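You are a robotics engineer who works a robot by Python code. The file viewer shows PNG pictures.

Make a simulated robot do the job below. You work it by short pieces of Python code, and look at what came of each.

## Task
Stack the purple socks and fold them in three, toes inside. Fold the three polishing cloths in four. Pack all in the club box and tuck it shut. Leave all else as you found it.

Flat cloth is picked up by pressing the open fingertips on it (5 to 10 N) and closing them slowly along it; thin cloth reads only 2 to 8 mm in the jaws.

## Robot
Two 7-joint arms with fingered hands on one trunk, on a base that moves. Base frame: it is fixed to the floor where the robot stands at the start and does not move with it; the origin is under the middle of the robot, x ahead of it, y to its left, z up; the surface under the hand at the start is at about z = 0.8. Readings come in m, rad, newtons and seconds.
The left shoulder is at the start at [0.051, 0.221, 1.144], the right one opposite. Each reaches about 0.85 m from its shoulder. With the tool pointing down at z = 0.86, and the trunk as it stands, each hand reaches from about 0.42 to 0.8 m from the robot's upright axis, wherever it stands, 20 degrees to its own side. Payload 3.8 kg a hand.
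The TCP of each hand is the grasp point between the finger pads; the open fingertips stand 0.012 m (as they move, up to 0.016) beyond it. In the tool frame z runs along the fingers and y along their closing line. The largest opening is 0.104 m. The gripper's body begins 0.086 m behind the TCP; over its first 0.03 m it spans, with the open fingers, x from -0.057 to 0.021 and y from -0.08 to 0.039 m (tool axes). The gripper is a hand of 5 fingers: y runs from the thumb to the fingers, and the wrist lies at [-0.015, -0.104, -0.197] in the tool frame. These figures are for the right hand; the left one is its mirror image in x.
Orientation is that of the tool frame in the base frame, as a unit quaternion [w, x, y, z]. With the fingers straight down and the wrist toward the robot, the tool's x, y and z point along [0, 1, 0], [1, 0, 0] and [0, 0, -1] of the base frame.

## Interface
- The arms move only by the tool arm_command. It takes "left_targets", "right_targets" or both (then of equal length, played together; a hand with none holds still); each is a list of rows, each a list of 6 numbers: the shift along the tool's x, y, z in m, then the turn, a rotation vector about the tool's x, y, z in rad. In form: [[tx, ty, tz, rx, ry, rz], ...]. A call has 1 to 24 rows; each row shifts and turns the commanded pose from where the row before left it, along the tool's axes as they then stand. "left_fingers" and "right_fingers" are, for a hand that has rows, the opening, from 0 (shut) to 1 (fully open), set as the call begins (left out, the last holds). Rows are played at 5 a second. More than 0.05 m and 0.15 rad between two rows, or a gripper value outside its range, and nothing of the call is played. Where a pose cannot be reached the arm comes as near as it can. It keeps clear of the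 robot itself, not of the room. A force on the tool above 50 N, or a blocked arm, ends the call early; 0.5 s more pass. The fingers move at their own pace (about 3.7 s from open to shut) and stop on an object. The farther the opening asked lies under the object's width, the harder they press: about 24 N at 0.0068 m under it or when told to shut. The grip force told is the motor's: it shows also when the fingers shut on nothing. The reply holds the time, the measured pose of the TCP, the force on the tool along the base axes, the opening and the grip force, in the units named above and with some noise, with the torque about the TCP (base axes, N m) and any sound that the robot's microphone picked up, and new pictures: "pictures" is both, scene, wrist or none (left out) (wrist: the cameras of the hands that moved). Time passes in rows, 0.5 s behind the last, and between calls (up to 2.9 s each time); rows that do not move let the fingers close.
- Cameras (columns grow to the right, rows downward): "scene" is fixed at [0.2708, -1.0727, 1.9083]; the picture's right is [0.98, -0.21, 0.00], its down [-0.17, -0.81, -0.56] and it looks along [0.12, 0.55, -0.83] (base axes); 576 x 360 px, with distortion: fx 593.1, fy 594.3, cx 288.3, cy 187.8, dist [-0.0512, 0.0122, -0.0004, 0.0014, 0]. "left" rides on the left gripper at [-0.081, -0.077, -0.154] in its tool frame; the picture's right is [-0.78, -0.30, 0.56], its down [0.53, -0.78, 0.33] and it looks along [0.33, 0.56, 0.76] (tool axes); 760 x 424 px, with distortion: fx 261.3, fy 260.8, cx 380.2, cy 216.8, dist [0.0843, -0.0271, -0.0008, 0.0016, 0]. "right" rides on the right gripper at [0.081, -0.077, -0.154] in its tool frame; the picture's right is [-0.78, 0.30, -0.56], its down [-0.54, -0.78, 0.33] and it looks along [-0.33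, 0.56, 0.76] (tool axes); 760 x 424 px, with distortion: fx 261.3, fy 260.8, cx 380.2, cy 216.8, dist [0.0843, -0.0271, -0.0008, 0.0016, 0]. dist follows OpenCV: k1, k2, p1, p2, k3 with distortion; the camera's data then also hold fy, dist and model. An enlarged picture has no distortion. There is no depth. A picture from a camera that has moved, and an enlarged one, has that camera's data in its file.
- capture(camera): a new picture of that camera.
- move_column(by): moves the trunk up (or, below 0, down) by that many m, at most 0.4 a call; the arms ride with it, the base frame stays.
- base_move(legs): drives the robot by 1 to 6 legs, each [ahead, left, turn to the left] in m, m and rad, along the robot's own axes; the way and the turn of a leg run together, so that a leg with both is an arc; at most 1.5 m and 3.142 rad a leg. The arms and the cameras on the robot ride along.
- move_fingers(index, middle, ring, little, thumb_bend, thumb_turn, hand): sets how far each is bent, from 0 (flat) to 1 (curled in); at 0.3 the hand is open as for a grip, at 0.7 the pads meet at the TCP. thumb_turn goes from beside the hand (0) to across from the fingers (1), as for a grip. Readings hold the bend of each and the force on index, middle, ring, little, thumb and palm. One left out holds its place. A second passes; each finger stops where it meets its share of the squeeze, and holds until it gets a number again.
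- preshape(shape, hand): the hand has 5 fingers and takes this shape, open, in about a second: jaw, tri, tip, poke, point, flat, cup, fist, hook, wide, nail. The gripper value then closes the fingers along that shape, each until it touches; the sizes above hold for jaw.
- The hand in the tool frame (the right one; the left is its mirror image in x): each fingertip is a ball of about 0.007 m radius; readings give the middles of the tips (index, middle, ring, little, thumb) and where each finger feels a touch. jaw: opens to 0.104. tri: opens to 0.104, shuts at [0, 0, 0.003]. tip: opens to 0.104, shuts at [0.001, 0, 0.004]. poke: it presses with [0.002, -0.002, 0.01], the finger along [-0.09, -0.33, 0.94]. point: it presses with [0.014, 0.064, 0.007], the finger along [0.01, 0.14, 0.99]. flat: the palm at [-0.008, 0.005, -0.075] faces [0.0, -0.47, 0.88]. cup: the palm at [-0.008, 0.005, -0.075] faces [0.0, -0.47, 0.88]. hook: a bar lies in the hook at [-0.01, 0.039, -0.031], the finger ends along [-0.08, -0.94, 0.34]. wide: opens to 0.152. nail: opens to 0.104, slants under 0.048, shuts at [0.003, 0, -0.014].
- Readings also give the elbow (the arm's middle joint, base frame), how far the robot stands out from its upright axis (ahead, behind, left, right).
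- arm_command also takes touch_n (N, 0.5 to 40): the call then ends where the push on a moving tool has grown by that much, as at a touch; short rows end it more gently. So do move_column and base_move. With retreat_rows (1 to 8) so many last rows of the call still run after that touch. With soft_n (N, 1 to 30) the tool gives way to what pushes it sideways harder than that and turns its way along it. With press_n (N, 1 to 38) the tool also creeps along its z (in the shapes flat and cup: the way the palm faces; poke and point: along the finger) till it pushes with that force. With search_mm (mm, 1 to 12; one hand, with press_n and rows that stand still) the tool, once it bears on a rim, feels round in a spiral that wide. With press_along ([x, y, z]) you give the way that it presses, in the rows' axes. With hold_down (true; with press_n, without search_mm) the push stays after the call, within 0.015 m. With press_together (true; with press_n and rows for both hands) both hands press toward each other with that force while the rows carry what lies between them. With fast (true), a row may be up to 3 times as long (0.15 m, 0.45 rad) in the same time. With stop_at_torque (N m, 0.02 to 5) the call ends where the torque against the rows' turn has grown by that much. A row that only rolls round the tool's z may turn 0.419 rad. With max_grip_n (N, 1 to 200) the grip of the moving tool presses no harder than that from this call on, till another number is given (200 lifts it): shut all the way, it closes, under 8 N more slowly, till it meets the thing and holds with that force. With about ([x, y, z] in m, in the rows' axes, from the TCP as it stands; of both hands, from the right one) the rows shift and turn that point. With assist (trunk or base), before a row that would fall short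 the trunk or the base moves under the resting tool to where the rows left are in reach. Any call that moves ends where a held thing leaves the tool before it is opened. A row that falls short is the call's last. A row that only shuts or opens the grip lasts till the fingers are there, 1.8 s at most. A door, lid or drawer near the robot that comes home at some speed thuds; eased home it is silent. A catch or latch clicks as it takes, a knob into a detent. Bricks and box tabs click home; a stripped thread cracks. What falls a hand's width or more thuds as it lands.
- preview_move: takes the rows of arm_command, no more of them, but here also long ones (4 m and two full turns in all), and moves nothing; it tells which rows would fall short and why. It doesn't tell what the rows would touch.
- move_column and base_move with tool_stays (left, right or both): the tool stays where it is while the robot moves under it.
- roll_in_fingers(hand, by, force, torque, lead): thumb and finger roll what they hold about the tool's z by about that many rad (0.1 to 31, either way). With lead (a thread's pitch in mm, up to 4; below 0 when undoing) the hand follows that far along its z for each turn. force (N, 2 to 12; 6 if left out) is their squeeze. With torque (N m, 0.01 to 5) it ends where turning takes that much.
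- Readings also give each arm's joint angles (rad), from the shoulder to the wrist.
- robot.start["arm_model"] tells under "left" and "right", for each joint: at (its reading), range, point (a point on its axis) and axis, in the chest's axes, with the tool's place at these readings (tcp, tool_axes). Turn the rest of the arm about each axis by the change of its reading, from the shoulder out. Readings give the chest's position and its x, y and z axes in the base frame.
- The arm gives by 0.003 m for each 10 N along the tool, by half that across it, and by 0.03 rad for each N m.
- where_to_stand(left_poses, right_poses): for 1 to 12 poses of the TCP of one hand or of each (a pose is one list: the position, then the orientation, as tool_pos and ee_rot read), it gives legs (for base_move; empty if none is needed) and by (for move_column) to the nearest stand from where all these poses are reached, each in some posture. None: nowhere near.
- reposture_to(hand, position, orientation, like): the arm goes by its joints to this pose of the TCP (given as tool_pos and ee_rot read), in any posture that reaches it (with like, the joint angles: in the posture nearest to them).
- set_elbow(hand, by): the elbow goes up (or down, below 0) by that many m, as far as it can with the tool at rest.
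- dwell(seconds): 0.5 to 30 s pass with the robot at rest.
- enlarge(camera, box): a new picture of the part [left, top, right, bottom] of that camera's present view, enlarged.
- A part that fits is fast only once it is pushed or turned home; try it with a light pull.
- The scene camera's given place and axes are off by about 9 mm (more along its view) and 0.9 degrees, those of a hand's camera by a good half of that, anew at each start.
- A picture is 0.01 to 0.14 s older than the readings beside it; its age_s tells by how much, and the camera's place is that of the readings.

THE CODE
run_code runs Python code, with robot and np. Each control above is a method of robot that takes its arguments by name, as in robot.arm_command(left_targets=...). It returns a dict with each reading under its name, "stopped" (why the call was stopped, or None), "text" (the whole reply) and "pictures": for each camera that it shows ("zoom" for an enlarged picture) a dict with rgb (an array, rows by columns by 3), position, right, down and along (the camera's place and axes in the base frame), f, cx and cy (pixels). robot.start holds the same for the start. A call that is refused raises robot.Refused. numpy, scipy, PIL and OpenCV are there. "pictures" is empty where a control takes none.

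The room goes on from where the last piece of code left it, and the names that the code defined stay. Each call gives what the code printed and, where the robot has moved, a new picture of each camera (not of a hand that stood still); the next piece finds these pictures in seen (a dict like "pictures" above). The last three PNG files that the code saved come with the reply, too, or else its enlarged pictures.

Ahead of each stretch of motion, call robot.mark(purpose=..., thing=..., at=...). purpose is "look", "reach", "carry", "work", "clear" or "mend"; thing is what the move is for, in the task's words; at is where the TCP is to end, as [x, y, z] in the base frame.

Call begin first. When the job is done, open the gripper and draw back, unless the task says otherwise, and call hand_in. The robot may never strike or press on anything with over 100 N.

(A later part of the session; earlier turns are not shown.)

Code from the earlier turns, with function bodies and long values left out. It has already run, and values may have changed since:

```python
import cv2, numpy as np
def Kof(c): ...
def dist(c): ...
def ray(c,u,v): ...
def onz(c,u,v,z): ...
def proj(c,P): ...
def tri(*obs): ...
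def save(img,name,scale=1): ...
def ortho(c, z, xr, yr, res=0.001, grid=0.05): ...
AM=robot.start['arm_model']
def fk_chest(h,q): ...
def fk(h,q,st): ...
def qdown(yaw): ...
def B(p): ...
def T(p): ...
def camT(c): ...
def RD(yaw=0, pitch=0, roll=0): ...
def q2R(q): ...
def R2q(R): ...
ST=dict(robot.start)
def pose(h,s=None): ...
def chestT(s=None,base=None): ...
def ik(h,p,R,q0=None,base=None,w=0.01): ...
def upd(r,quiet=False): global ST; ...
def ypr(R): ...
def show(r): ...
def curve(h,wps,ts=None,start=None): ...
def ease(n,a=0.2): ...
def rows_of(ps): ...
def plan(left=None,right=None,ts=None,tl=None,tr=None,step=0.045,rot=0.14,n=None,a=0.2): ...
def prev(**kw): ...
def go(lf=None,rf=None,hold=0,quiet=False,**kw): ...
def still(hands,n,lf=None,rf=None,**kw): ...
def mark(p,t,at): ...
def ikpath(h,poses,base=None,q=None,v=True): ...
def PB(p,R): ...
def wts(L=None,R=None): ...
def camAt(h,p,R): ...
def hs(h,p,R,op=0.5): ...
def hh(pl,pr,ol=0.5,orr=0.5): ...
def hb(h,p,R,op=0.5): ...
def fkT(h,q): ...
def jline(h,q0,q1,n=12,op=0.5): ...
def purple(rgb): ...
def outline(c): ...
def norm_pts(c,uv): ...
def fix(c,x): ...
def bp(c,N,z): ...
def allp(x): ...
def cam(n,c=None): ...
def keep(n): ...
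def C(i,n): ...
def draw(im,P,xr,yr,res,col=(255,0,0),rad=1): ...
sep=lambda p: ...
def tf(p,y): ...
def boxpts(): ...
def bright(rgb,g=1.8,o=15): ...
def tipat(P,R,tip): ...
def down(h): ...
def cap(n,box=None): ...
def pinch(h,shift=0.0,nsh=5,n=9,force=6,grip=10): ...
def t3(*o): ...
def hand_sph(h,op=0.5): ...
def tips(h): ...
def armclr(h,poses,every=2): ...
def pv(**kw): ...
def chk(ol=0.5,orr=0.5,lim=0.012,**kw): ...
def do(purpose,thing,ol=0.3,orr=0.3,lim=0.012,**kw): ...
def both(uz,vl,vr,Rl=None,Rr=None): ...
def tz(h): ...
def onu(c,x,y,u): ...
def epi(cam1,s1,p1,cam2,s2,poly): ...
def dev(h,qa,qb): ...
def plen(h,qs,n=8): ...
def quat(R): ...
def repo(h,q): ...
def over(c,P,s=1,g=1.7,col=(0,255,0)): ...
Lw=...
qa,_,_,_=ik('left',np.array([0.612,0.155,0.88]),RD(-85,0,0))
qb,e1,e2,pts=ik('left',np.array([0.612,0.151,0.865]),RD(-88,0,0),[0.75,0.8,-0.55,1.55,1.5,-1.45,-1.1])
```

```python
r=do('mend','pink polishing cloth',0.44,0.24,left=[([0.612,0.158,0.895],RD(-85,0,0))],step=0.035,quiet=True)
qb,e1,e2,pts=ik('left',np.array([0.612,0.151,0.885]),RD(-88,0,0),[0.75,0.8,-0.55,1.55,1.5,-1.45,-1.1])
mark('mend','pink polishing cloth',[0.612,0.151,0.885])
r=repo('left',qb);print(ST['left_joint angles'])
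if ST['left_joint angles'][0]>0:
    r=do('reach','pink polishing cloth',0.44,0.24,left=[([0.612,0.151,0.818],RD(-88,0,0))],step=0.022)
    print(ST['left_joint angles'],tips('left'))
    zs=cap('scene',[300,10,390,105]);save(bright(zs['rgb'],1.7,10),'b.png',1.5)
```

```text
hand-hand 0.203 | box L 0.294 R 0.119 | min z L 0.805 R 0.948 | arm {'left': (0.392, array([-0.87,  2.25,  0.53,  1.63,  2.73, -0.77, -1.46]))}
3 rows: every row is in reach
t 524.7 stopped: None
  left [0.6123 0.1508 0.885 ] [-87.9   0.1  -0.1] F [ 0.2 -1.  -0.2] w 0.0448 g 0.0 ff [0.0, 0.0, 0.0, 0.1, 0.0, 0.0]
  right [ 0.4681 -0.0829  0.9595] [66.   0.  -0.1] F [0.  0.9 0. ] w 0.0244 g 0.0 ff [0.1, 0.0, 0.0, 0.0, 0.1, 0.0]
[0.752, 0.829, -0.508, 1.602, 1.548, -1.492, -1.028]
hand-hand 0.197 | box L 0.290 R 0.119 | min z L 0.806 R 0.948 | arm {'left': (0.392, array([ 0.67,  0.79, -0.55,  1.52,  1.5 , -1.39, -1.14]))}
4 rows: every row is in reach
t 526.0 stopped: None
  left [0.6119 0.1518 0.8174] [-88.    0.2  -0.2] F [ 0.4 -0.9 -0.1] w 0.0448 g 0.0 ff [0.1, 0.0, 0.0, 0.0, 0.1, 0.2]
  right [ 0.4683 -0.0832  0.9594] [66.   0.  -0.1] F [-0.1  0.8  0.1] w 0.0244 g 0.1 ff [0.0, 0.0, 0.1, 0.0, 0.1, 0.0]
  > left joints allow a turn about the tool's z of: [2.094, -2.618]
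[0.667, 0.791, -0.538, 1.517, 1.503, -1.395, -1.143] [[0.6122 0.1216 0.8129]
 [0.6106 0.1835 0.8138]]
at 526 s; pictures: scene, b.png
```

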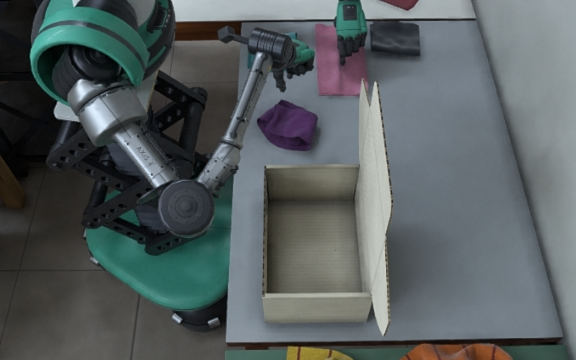

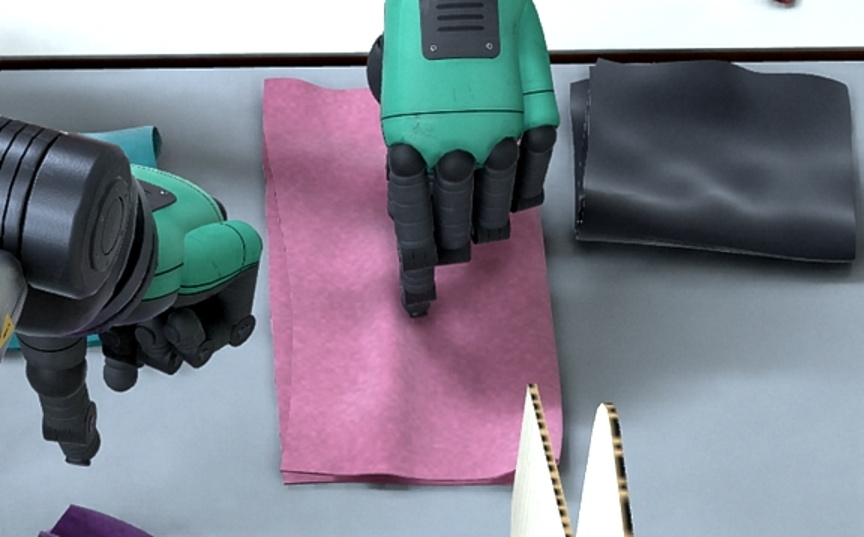

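```python
print('index seen at',onz(zs,415/1.5,314/1.5,0.807))
mark('work','pink polishing cloth',[0.612,0.151,0.815])
r=still(['left'],3,press_n=7,press_along=down('left'))
r=pinch('left',0,5,10,7,16)
zs=cap('scene',[300,10,390,105]);save(bright(zs['rgb'],1.7,10),'b.png',1.5)
zl=cap('left',[300,150,600,400]);save(bright(zl['rgb'],1.8,10),'c.png',1.4);print(tips('left'))
```

```text
index seen at [0.6123 0.1177 0.807 ]
t 527.1 stopped: None
  left [0.6124 0.1511 0.8152] [-87.9  -0.1   0.2] F [-1.1  0.1  8. ] w 0.0468 g 0.0 ff [0.0, 0.0, 0.0, 0.0, 0.0, 0.1]
  right [ 0.4673 -0.0833  0.9593] [66.   0.  -0.1] F [0.2 0.9 0.1] w 0.0244 g 0.2 ff [0.1, 0.0, 0.0, 0.1, 0.0, 0.0]
  > left joints allow a turn about the tool's z of: [2.094, -3.142]
t 531.5 stopped: None
  left [0.6121 0.1519 0.8173] [-87.9   0.1   0.2] F [-0.3  0.1  6. ] w 0.0012 g 15.8 ff [0.1, 0.0, 0.0, 0.1, 0.0, 0.0]
  right [ 0.4675 -0.0833  0.9595] [66.   0.  -0.1] F [0.3 0.8 0.1] w 0.0244 g 0.1 ff [0.0, 0.0, 0.0, 0.1, 0.1, 0.0]
  > left joints allow a turn about the tool's z of: [2.094, -3.142]
[[0.6105 0.1453 0.8135]
 [0.6127 0.1601 0.8137]]
at 531 s; pictures: scene, left, b.png, c.png
```

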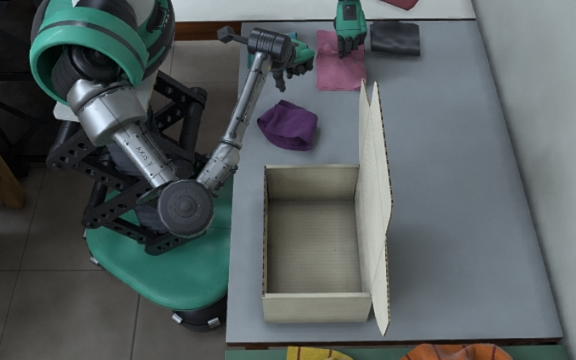

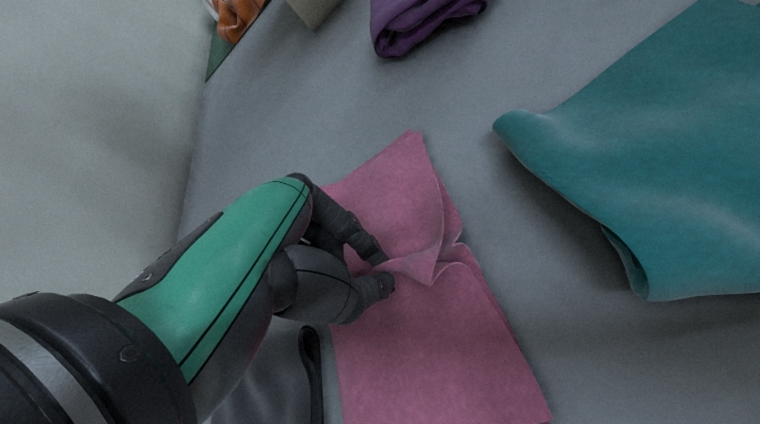

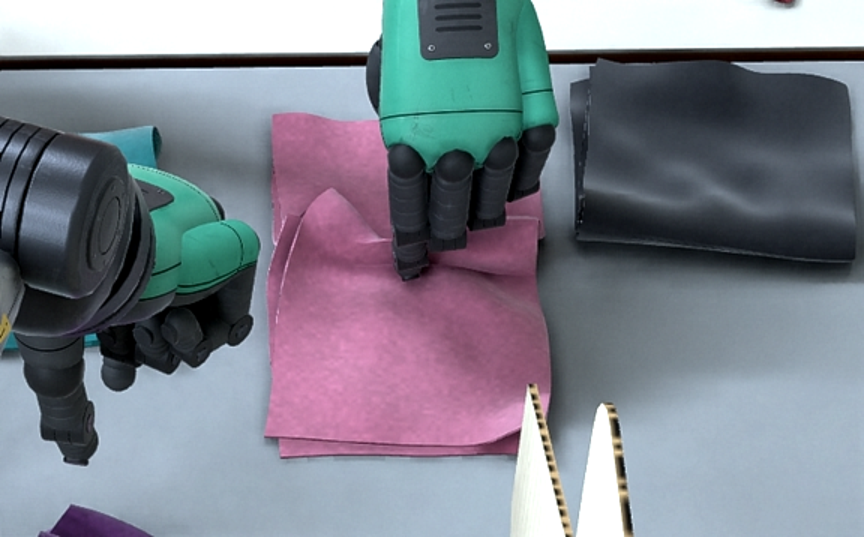

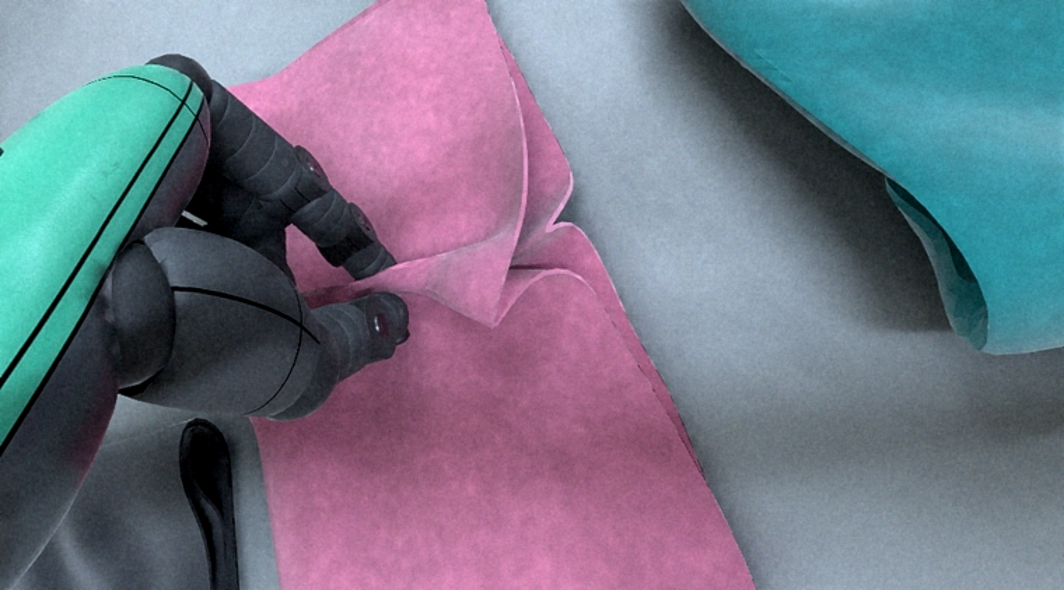

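```python
r=do('work','pink polishing cloth',0.05,0.24,left=[([0.612,0.152,0.862],RD(-88,6,0))],step=0.012)
zs=cap('scene',[300,10,390,105]);save(bright(zs['rgb'],1.7,10),'b.png',1.5)
zl=cap('left',[300,150,600,400]);save(bright(zl['rgb'],1.8,10),'c.png',1.4)
zr=cap('right',[335,80,455,230]);save(bright(zr['rgb'],1.8,10),'a.png',1.4)
```

```text
hand-hand 0.209 | box L 0.303 R 0.119 | min z L 0.805 R 0.948 | arm {'left': (0.393, array([ 0.67,  0.82, -0.46,  1.55,  1.61, -1.43, -1.14]))}
5 rows: every row is in reach
t 532.7 stopped: None
  left [0.612  0.1517 0.8586] [-88.3   5.6   0. ] F [ 0.1 -0.6 -0.4] w 0.0012 g 15.5 ff [0.0, 0.0, 0.0, 0.0, 0.0, 0.1]
  right [ 0.4682 -0.0832  0.9595] [66.   0.  -0.1] F [ 0.1  0.9 -0.1] w 0.0244 g 0.1 ff [0.0, 0.0, 0.0, 0.0, 0.1, 0.0]
  > left joints allow a turn about the tool's z of: [2.094, -3.665]
at 533 s; pictures: scene, left, b.png, c.png, a.png
```

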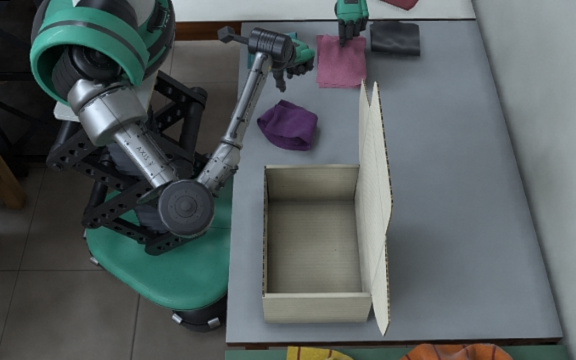

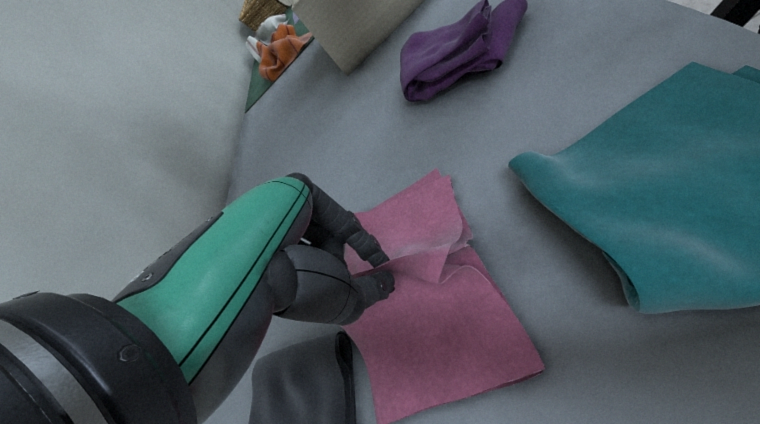

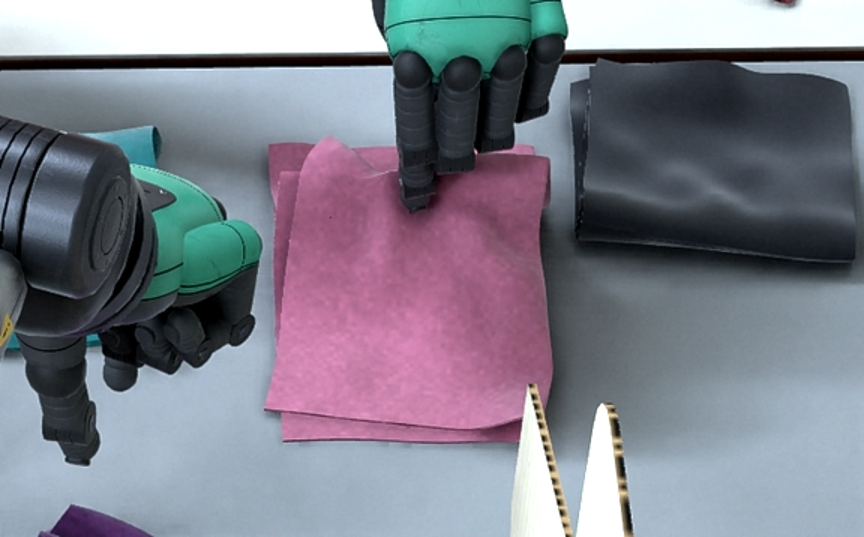

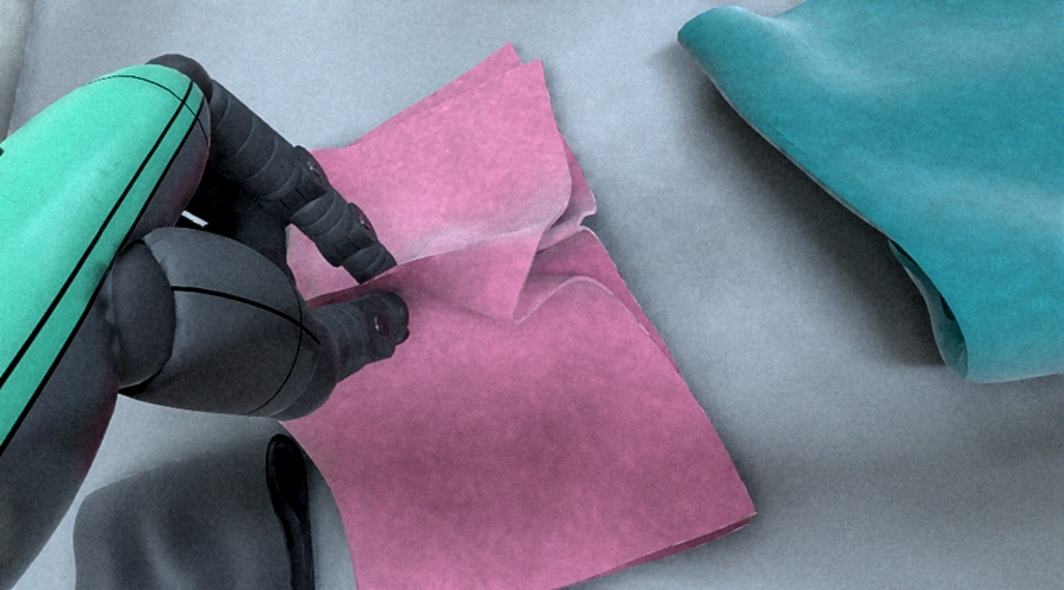

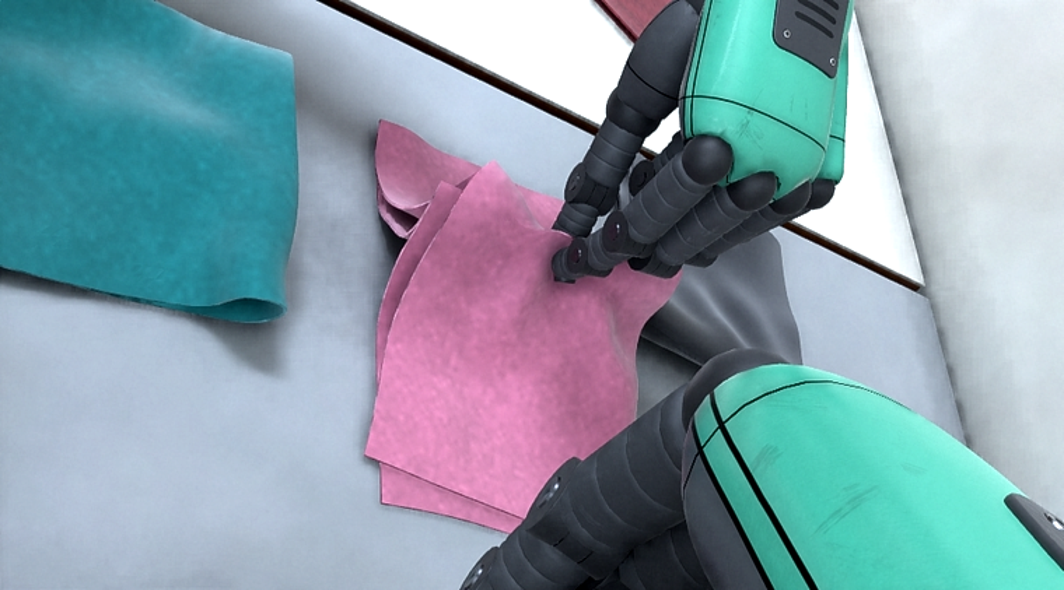

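```python
r=do('work','pink polishing cloth',0.05,0.24,left=[([0.612,0.155,0.91],RD(-88,26,0)),([0.612,0.158,0.95],RD(-88,45,0))],step=0.014)
print(ST['left_joint angles'])
zs=cap('scene',[300,0,390,95]);save(bright(zs['rgb'],1.7,10),'b.png',1.5)
zl=cap('left',[300,170,640,424]);save(bright(zl['rgb'],1.8,10),'c.png',1.4)
zr=cap('right',[335,60,455,210]);save(bright(zr['rgb'],1.8,10),'a.png',1.4)
```

```text
hand-hand 0.208 | box L 0.303 R 0.118 | min z L 0.847 R 0.948 | arm {'left': (0.411, array([ 0.52,  0.72, -0.1 ,  1.37,  2.13, -1.53, -1.38]))}
10 rows: every row is in reach
t 535.1 stopped: None
  left [0.6117 0.1581 0.9497] [-88.1  45.3   0.1] F [ 0.2 -0.7 -0.5] w 0.0012 g 15.8 ff [0.0, 0.0, 0.0, 0.1, 0.1, 0.0]
  right [ 0.4682 -0.0832  0.9593] [66.   0.  -0.1] F [0.1 1.  0. ] w 0.0244 g 0.2 ff [0.0, 0.0, 0.1, 0.1, 0.1, 0.1]
  > left joints allow a turn about the tool's z of: [1.745, -4.189]
[0.518, 0.719, -0.103, 1.372, 2.14, -1.532, -1.381]
at 536 s; pictures: scene, left, b.png, c.png, a.png
```

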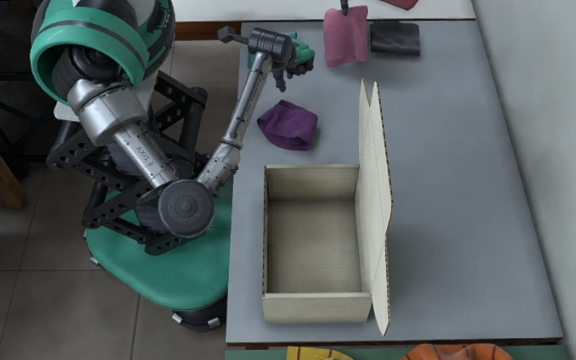

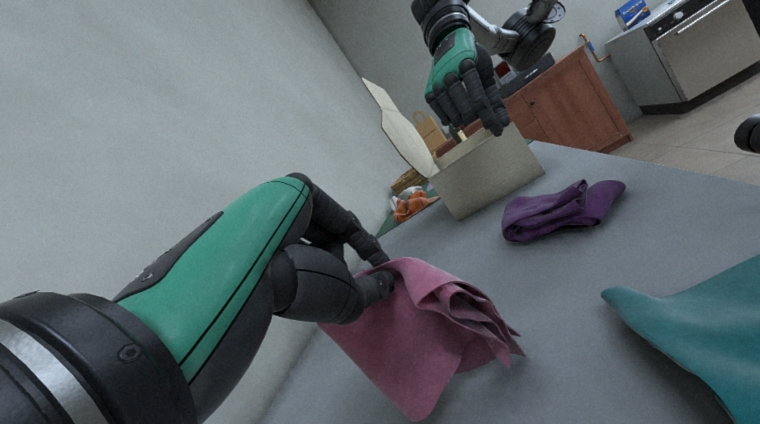

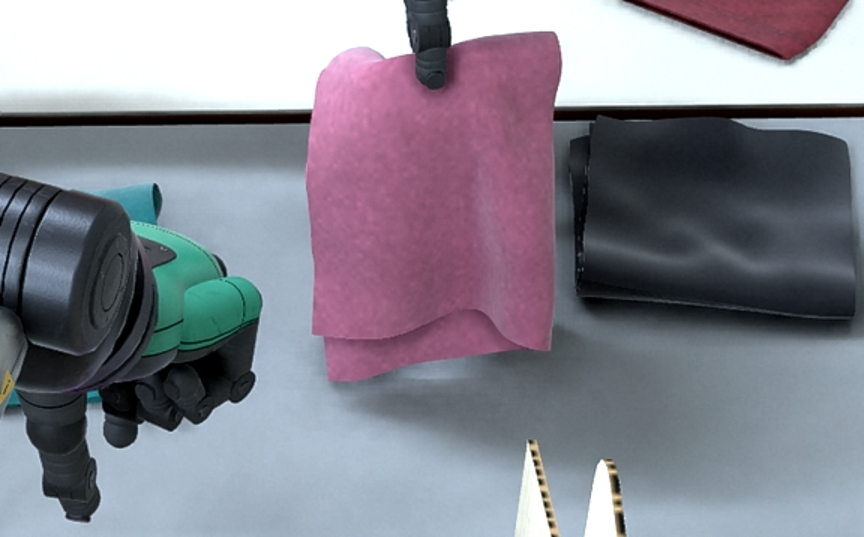

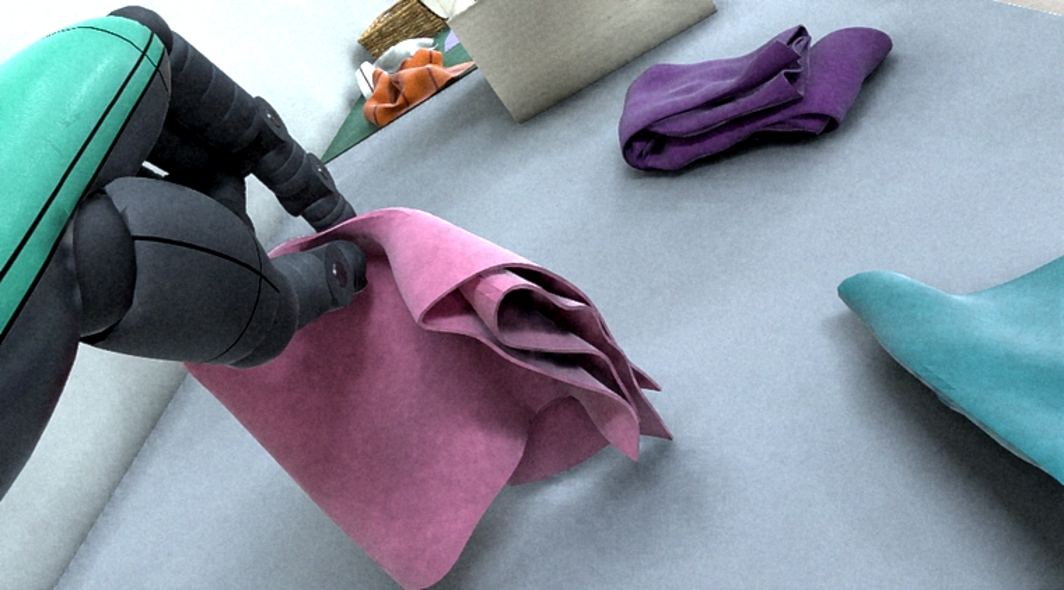

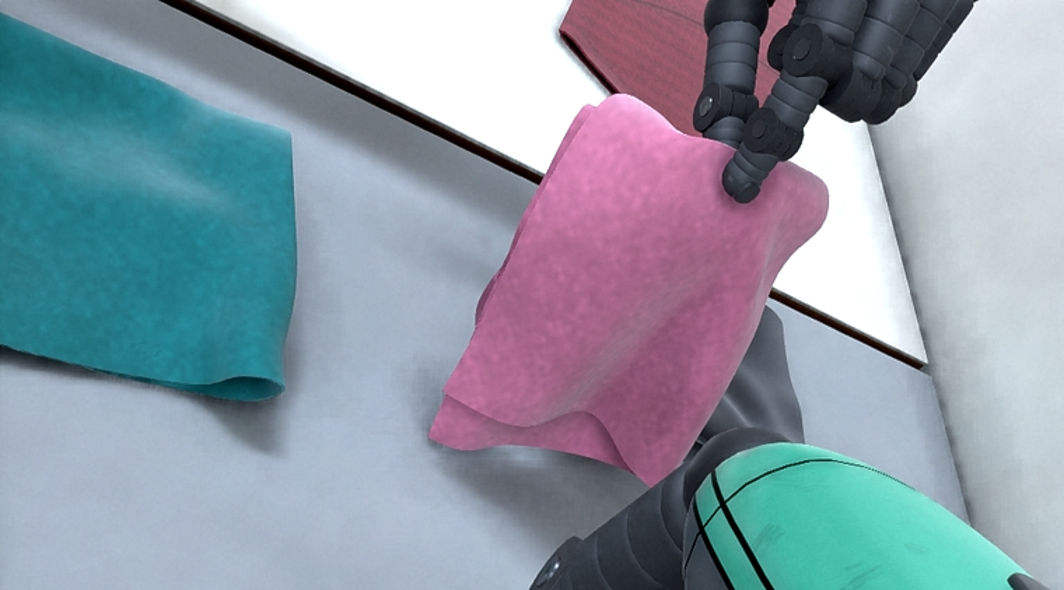

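```python
A_=(zr,1.4);B_=(zs,1.5);C_=(zl,1.4)
print('inner near',t3((*A_,430,435),(*B_,330,382)),t3((*A_,430,435),(*C_,672,438)))
print('outer near',t3((*A_,445,394),(*B_,313,335)),t3((*A_,445,394),(*C_,660,390)))
print('far',t3((*A_,655,485),(*B_,548,350)))
print('outer mid',t3((*A_,590,412),(*B_,480,310)))
be=[(430,435),(450,448),(500,447),(560,450),(620,468),(655,485)]
for p in [(360,380),(400,368),(450,358),(500,350)]: print(p,epi(zs,1.5,p,zr,1.4,be))
be2=[(445,394),(480,415),(515,428),(560,415),(590,412),(615,440),(635,470)]
for p in [(350,338),(400,333),(440,318),(510,335)]: print(p,epi(zs,1.5,p,zr,1.4,be2))
for p in [(637,460),(430,588),(515,484)]:
    o,d=ray(zl,p[0]/1.4,p[1]/1.4);print(p,[(o+d*(zz-o[2])/d[2]).round(3) for zz in(0.81,0.825,0.84)])
```

```text
inner near (array([0.5745, 0.1284, 0.789 ]), [0.0004, 0.0004]) (array([0.5709, 0.1202, 0.8   ]), [0.0033, 0.0033])
outer near (array([0.5654, 0.1309, 0.8159]), [0.0008, 0.0008]) (array([0.5632, 0.1238, 0.824 ]), [0.0033, 0.0033])
far (array([0.6713, 0.1131, 0.8236]), [0.0001, 0.0001])
outer mid (array([0.6432, 0.1467, 0.8164]), [0.0002, 0.0002])
(360, 380) (array([0.5877, 0.1214, 0.7975]), [0.0002, 0.0002], array([468., 448.]))
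(400, 368) (array([0.6061, 0.1241, 0.8026]), [0.0001, 0.0001], array([509., 447.]))
(450, 358) (array([0.6294, 0.1297, 0.8031]), [0.0001, 0.0001], array([551., 450.]))
(500, 350) (array([0.6511, 0.1232, 0.8141]), [0.0, 0.0], array([605., 464.]))
(350, 338) (array([0.5803, 0.1069, 0.8383]), [0.0, 0.0], array([512., 427.]))
(400, 333) (array([0.6047, 0.1249, 0.8235]), [0.0, 0.0], array([535., 422.]))
(440, 318) (array([0.619 , 0.1   , 0.8566]), [0.0, 0.0], array([619., 446.]))
(510, 335) (array([0.6547, 0.1226, 0.824 ]), [0.0, 0.0], array([626., 456.]))
(637, 460) [array([0.585, 0.132, 0.81 ]), array([0.581, 0.146, 0.825]), array([0.576, 0.161, 0.84 ])]
(430, 588) [array([0.672, 0.155, 0.81 ]), array([0.66 , 0.168, 0.825]), array([0.648, 0.181, 0.84 ])]
(515, 484) [array([0.634, 0.125, 0.81 ]), array([0.625, 0.14 , 0.825]), array([0.617, 0.155, 0.84 ])]
at 536 s; pictures: none, as the robot has not moved
```

```python
Lw=[([0.614,0.125,0.951],RD(-88,45,0)),([0.616,0.093,0.943],RD(-88,44,0)),([0.617,0.066,0.922],RD(-88,40,0))]
r=do('work','pink polishing cloth',0.05,0.24,left=Lw,step=0.011)
zs=cap('scene',[300,10,390,105]);save(bright(zs['rgb'],1.7,10),'b.png',1.5)
zl=cap('left',[300,170,640,424]);save(bright(zl['rgb'],1.8,10),'c.png',1.4)
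zr=cap('right',[335,90,455,240]);save(bright(zr['rgb'],1.8,10),'a.png',1.4)
```

```text
hand-hand 0.161 | box L 0.237 R 0.118 | min z L 0.906 R 0.947 | arm {'left': (0.409, array([ 0.55,  0.62, -0.26,  1.48,  1.97, -1.35, -1.3 ]))}
12 rows: every row is in reach
t 538.3 stopped: None
  left [0.6176 0.066  0.9218] [-87.9  40.   -0. ] F [ 0.2 -0.5 -0.5] w 0.0012 g 16.0 ff [0.1, 0.1, 0.0, 0.0, 0.1, 0.0]
  right [ 0.4683 -0.0832  0.9593] [66.   0.  -0.1] F [0.1 1.  0.1] w 0.0244 g 0.1 ff [0.0, 0.0, 0.0, 0.1, 0.1, 0.0]
  > left joints allow a turn about the tool's z of: [1.92, -3.84]
at 539 s; pictures: scene, left, b.png, c.png, a.png
```

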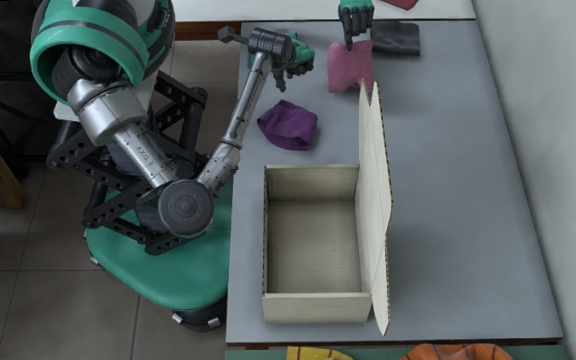

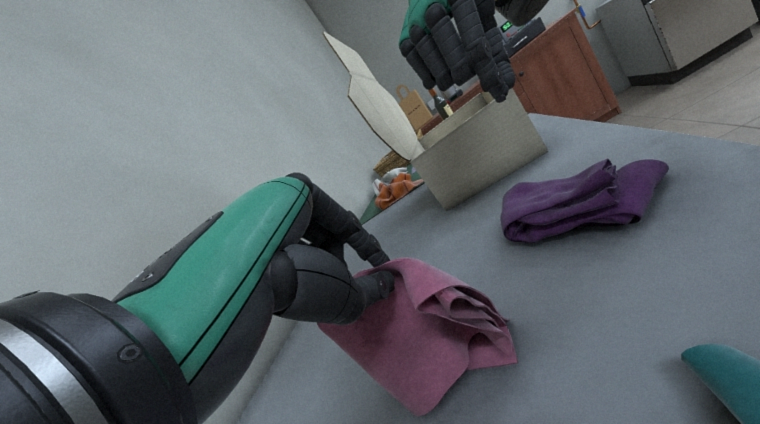

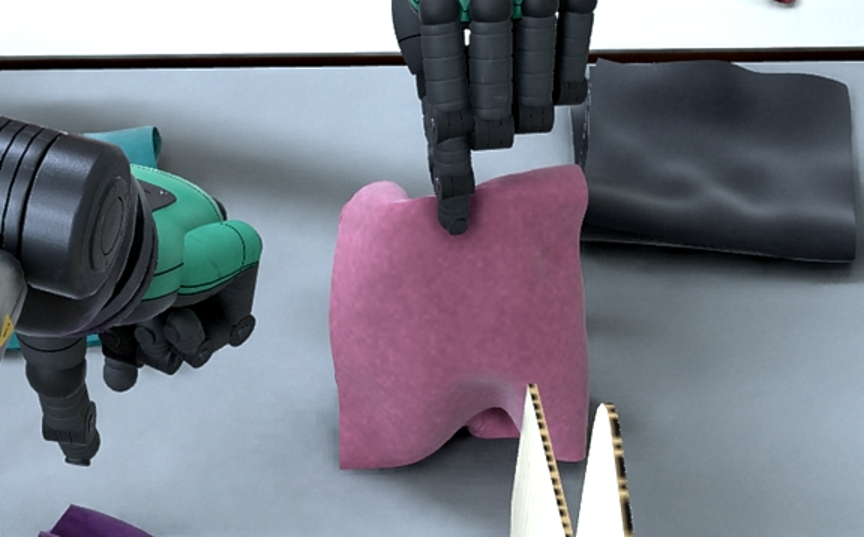

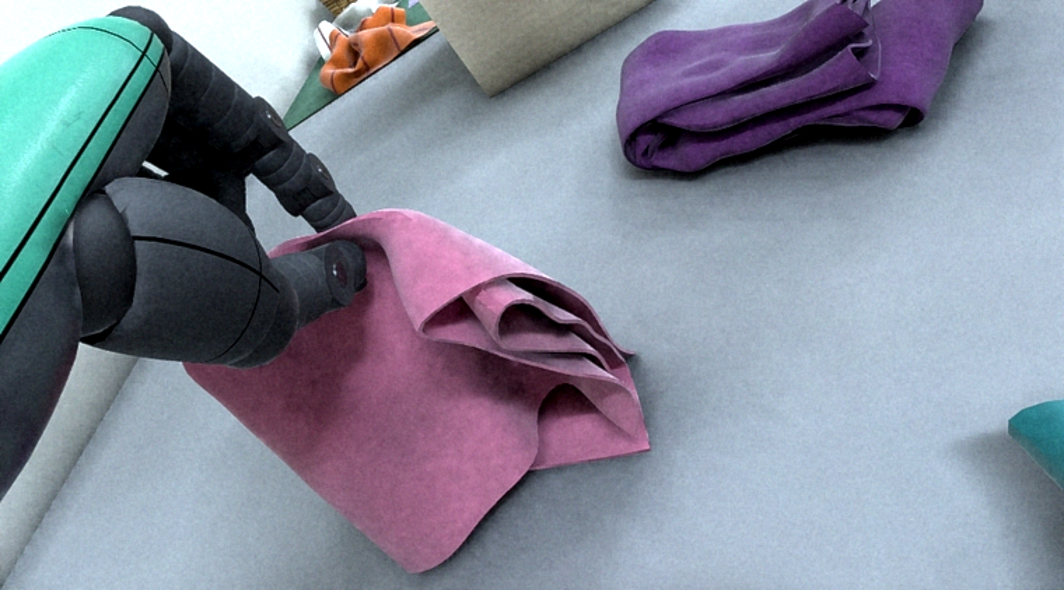

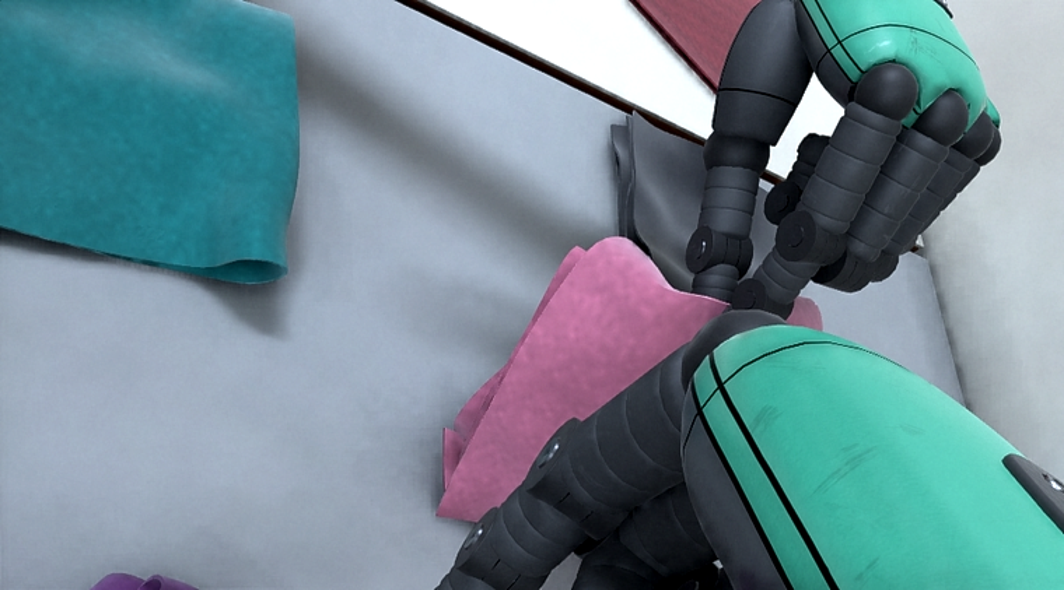

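```python
A_=(zr,1.4);B_=(zs,1.5);C_=(zl,1.4)
print('outer near',t3((*A_,437,515),(*B_,340,468)),t3((*B_,340,468),(*C_,633,353)),t3((*A_,437,515),(*C_,633,353)))
print('inner near',onz(zl,650/1.4,450/1.4,0.801),onz(zr,443/1.4,428/1.4,0.801))
for p in [(585,460),(490,405),(480,437)]:
    o,d=ray(zs,p[0]/1.5,p[1]/1.5);print(p,[(o+d*(zz-o[2])/d[2]).round(3) for zz in(0.8,0.815,0.83)])
print('upper far',[onz(zl,420/1.4,572/1.4,zz) for zz in(0.805,0.82)])
```

```text
outer near (array([0.5743, 0.0364, 0.7902]), [0.0018, 0.0018]) (array([0.5747, 0.029 , 0.8006]), [0.0003, 0.0003]) (array([0.5713, 0.0305, 0.7994]), [0.004, 0.004])
inner near [0.5801 0.0677 0.801 ] [0.5701 0.0683 0.801 ]
(585, 460) [array([0.684, 0.033, 0.8  ]), array([0.681, 0.019, 0.815]), array([0.678, 0.005, 0.83 ])]
(490, 405) [array([0.644, 0.067, 0.8  ]), array([0.642, 0.053, 0.815]), array([0.639, 0.038, 0.83 ])]
(480, 437) [array([0.638, 0.048, 0.8  ]), array([0.636, 0.033, 0.815]), array([0.634, 0.019, 0.83 ])]
upper far [array([0.665 , 0.0863, 0.805 ]), array([0.6538, 0.0973, 0.82  ])]
at 539 s; pictures: none, as the robot has not moved
```

```python
Lw=[([0.624,0.03,0.924],RD(-88,38,0)),([0.629,-0.005,0.919],RD(-88,35,0)),([0.631,-0.028,0.903],RD(-88,30,0))]
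print(chk(0.05,0.24,0.012,left=Lw+[([0.632,-0.06,0.868],RD(-88,17,0)),([0.632,-0.088,0.83],RD(-88,0,0))]))
r=do('work','pink polishing cloth',0.05,0.24,left=Lw,step=0.011)
zs=cap('scene',[300,30,390,125]);save(bright(zs['rgb'],1.7,10),'b.png',1.5)
zl=cap('left',[300,170,640,424]);save(bright(zl['rgb'],1.8,10),'c.png',1.4)
```

```text
hand-hand 0.046 | box L 0.088 R 0.118 | min z L 0.818 R 0.947 | arm {'left': (0.155, array([ 0.95,  0.29, -0.83,  1.31,  1.21, -1.28, -0.81]))}
True
hand-hand 0.112 | box L 0.144 R 0.118 | min z L 0.888 R 0.947 | arm {'left': (0.298, array([ 0.71,  0.49, -0.5 ,  1.47,  1.71, -1.22, -1.13]))}
12 rows: every row is in reach
t 541.5 stopped: None
  left [ 0.6307 -0.0277  0.9021] [-87.9  30.2  -0.3] F [ 0.2 -0.5 -0.4] w 0.0012 g 16.7 ff [0.0, 0.0, 0.1, 0.1, 0.0, 0.0]
  right [ 0.4683 -0.0832  0.9593] [66.   0.  -0.1] F [0.  0.9 0. ] w 0.0244 g 0.0 ff [0.0, 0.0, 0.0, 0.1, 0.1, 0.0]
  > left joints allow a turn about the tool's z of: [2.094, -2.618]
at 542 s; pictures: scene, left, b.png, c.png
```

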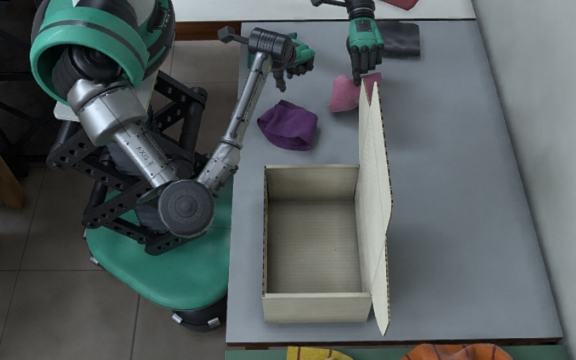

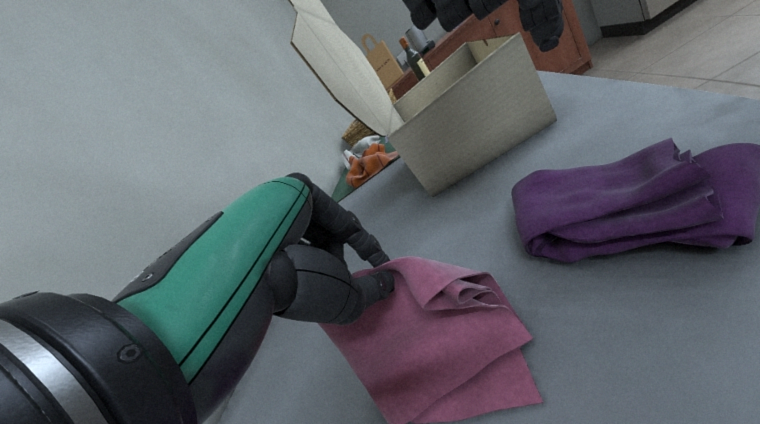

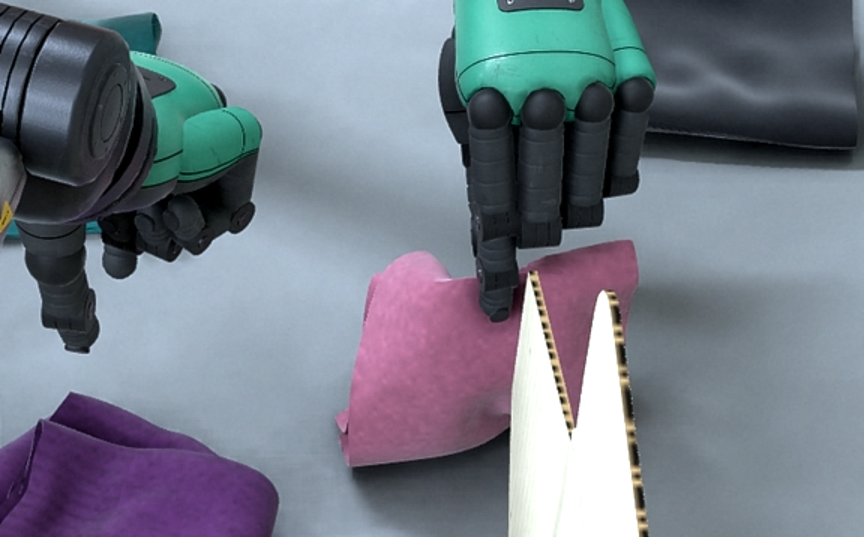

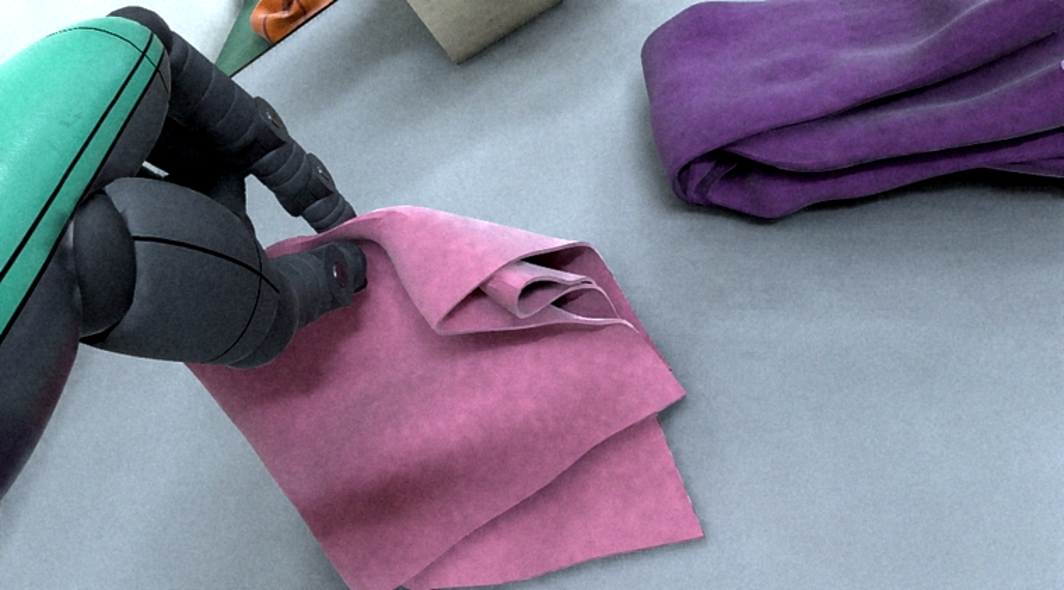

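```python
for p,zz in [((703,537),0.801),((660,418),0.803),((686,396),0.806),((686,396),0.82),((440,588),0.803),((550,565),0.802),((500,515),0.81),((600,445),0.81)]: print(p,onz(zl,p[0]/1.4,p[1]/1.4,zz))
print(t3((zl,1.4,686,396),(zs,1.5,335,415)),t3((zl,1.4,703,537),(zs,1.5,335,415)))
z2=cap('left',[420,250,560,420]);save(bright(z2['rgb'],1.8,10),'c.png',1.6)
z3=cap('scene',[322,70,362,118]);save(bright(z3['rgb'],1.7,10),'b.png',1.6)
cr=cap('right');save(bright(cr['rgb'],1.8,10),'a.png',1.5)
```

```text
(703, 537) [0.5833 0.029  0.801 ]
(660, 418) [ 0.5813 -0.0017  0.803 ]
(686, 396) [ 0.5715 -0.0034  0.806 ]
(686, 396) [0.5694 0.0053 0.82  ]
(440, 588) [0.6616 0.0248 0.803 ]
(550, 565) [0.6254 0.0263 0.802 ]
(500, 515) [0.6342 0.014  0.81  ]
(600, 445) [0.5988 0.0042 0.81  ]
(array([ 0.5715, -0.0065,  0.8008]), [0.0008, 0.0008]) (array([0.5806, 0.0178, 0.7756]), [0.0078, 0.0078])
at 542 s; pictures: c.png, b.png, a.png
```

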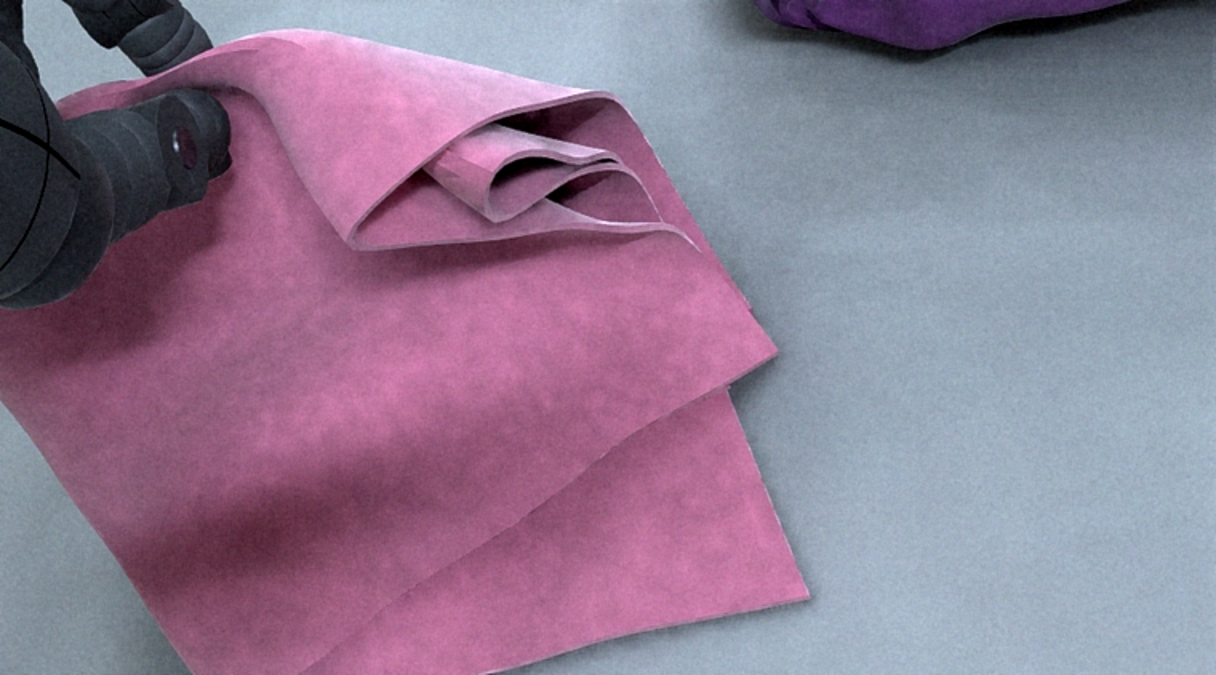

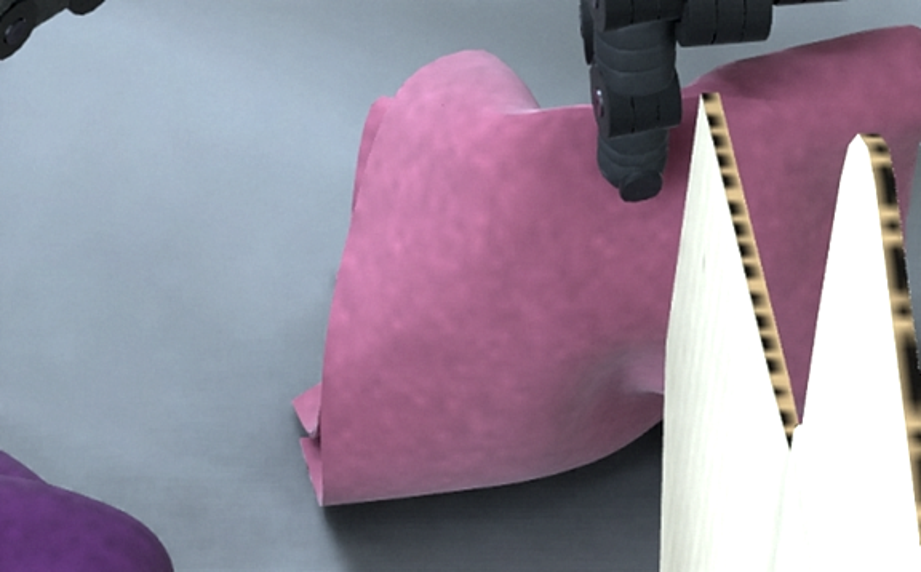

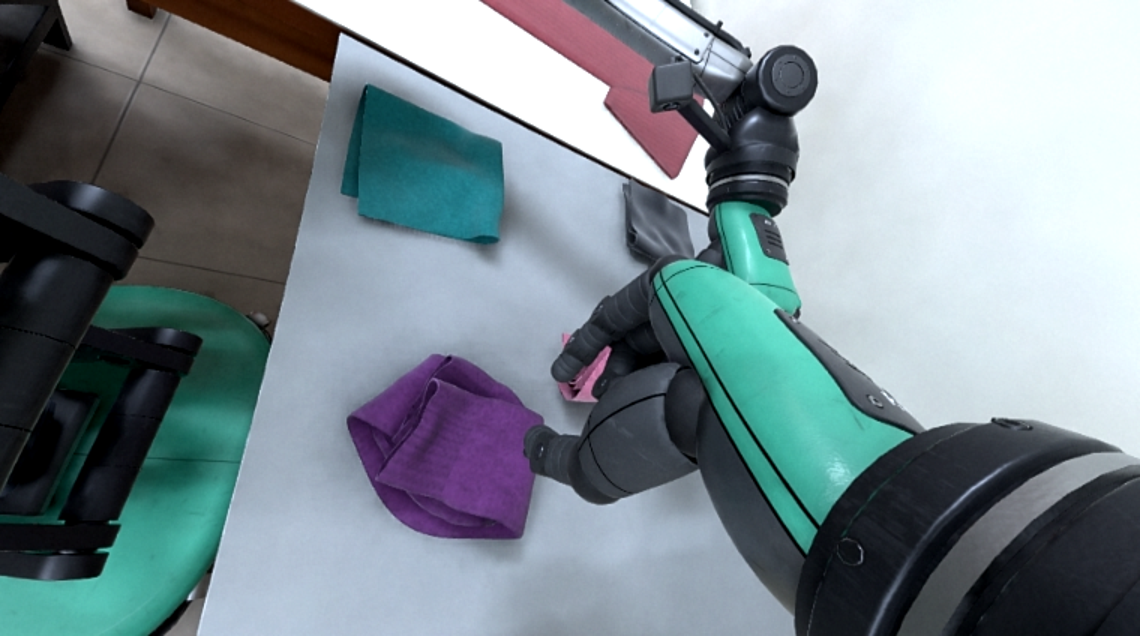

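```python
Lw=[([0.632,-0.06,0.875],RD(-88,19,0)),([0.632,-0.086,0.848],RD(-88,6,0)),([0.632,-0.098,0.828],RD(-88,-6,0))]
r=do('work','pink polishing cloth',0.05,0.24,left=Lw,step=0.012)
zs=cap('scene',[300,50,400,140]);save(bright(zs['rgb'],1.7,10),'b.png',1.5)
zl=cap('left',[300,170,640,424]);save(bright(zl['rgb'],1.8,10),'c.png',1.4)
print(ST['left_joint angles'])
```

```text
hand-hand 0.025 | box L 0.078 R 0.118 | min z L 0.815 R 0.947 | arm {'left': (0.124, array([ 1.03,  0.25, -0.94,  1.25,  1.18, -1.31, -0.74]))}
14 rows: every row is in reach
t 544.8 stopped: None
  left [ 0.6322 -0.0977  0.8279] [-87.9  -6.4   0.1] F [ 0.1 -0.7  0.1] w 0.0012 g 16.5 ff [0.0, 0.0, 0.0, 0.0, 0.0, 0.1]
  right [ 0.4682 -0.0833  0.9593] [66.   0.  -0.1] F [ 0.1  1.  -0.1] w 0.0244 g 0.1 ff [0.0, 0.0, 0.0, 0.0, 0.1, 0.0]
  > left joints allow a turn about the tool's z of: [0.698, -0.873]
[1.035, 0.25, -0.944, 1.257, 1.18, -1.307, -0.728]
at 545 s; pictures: scene, left, b.png, c.png
```

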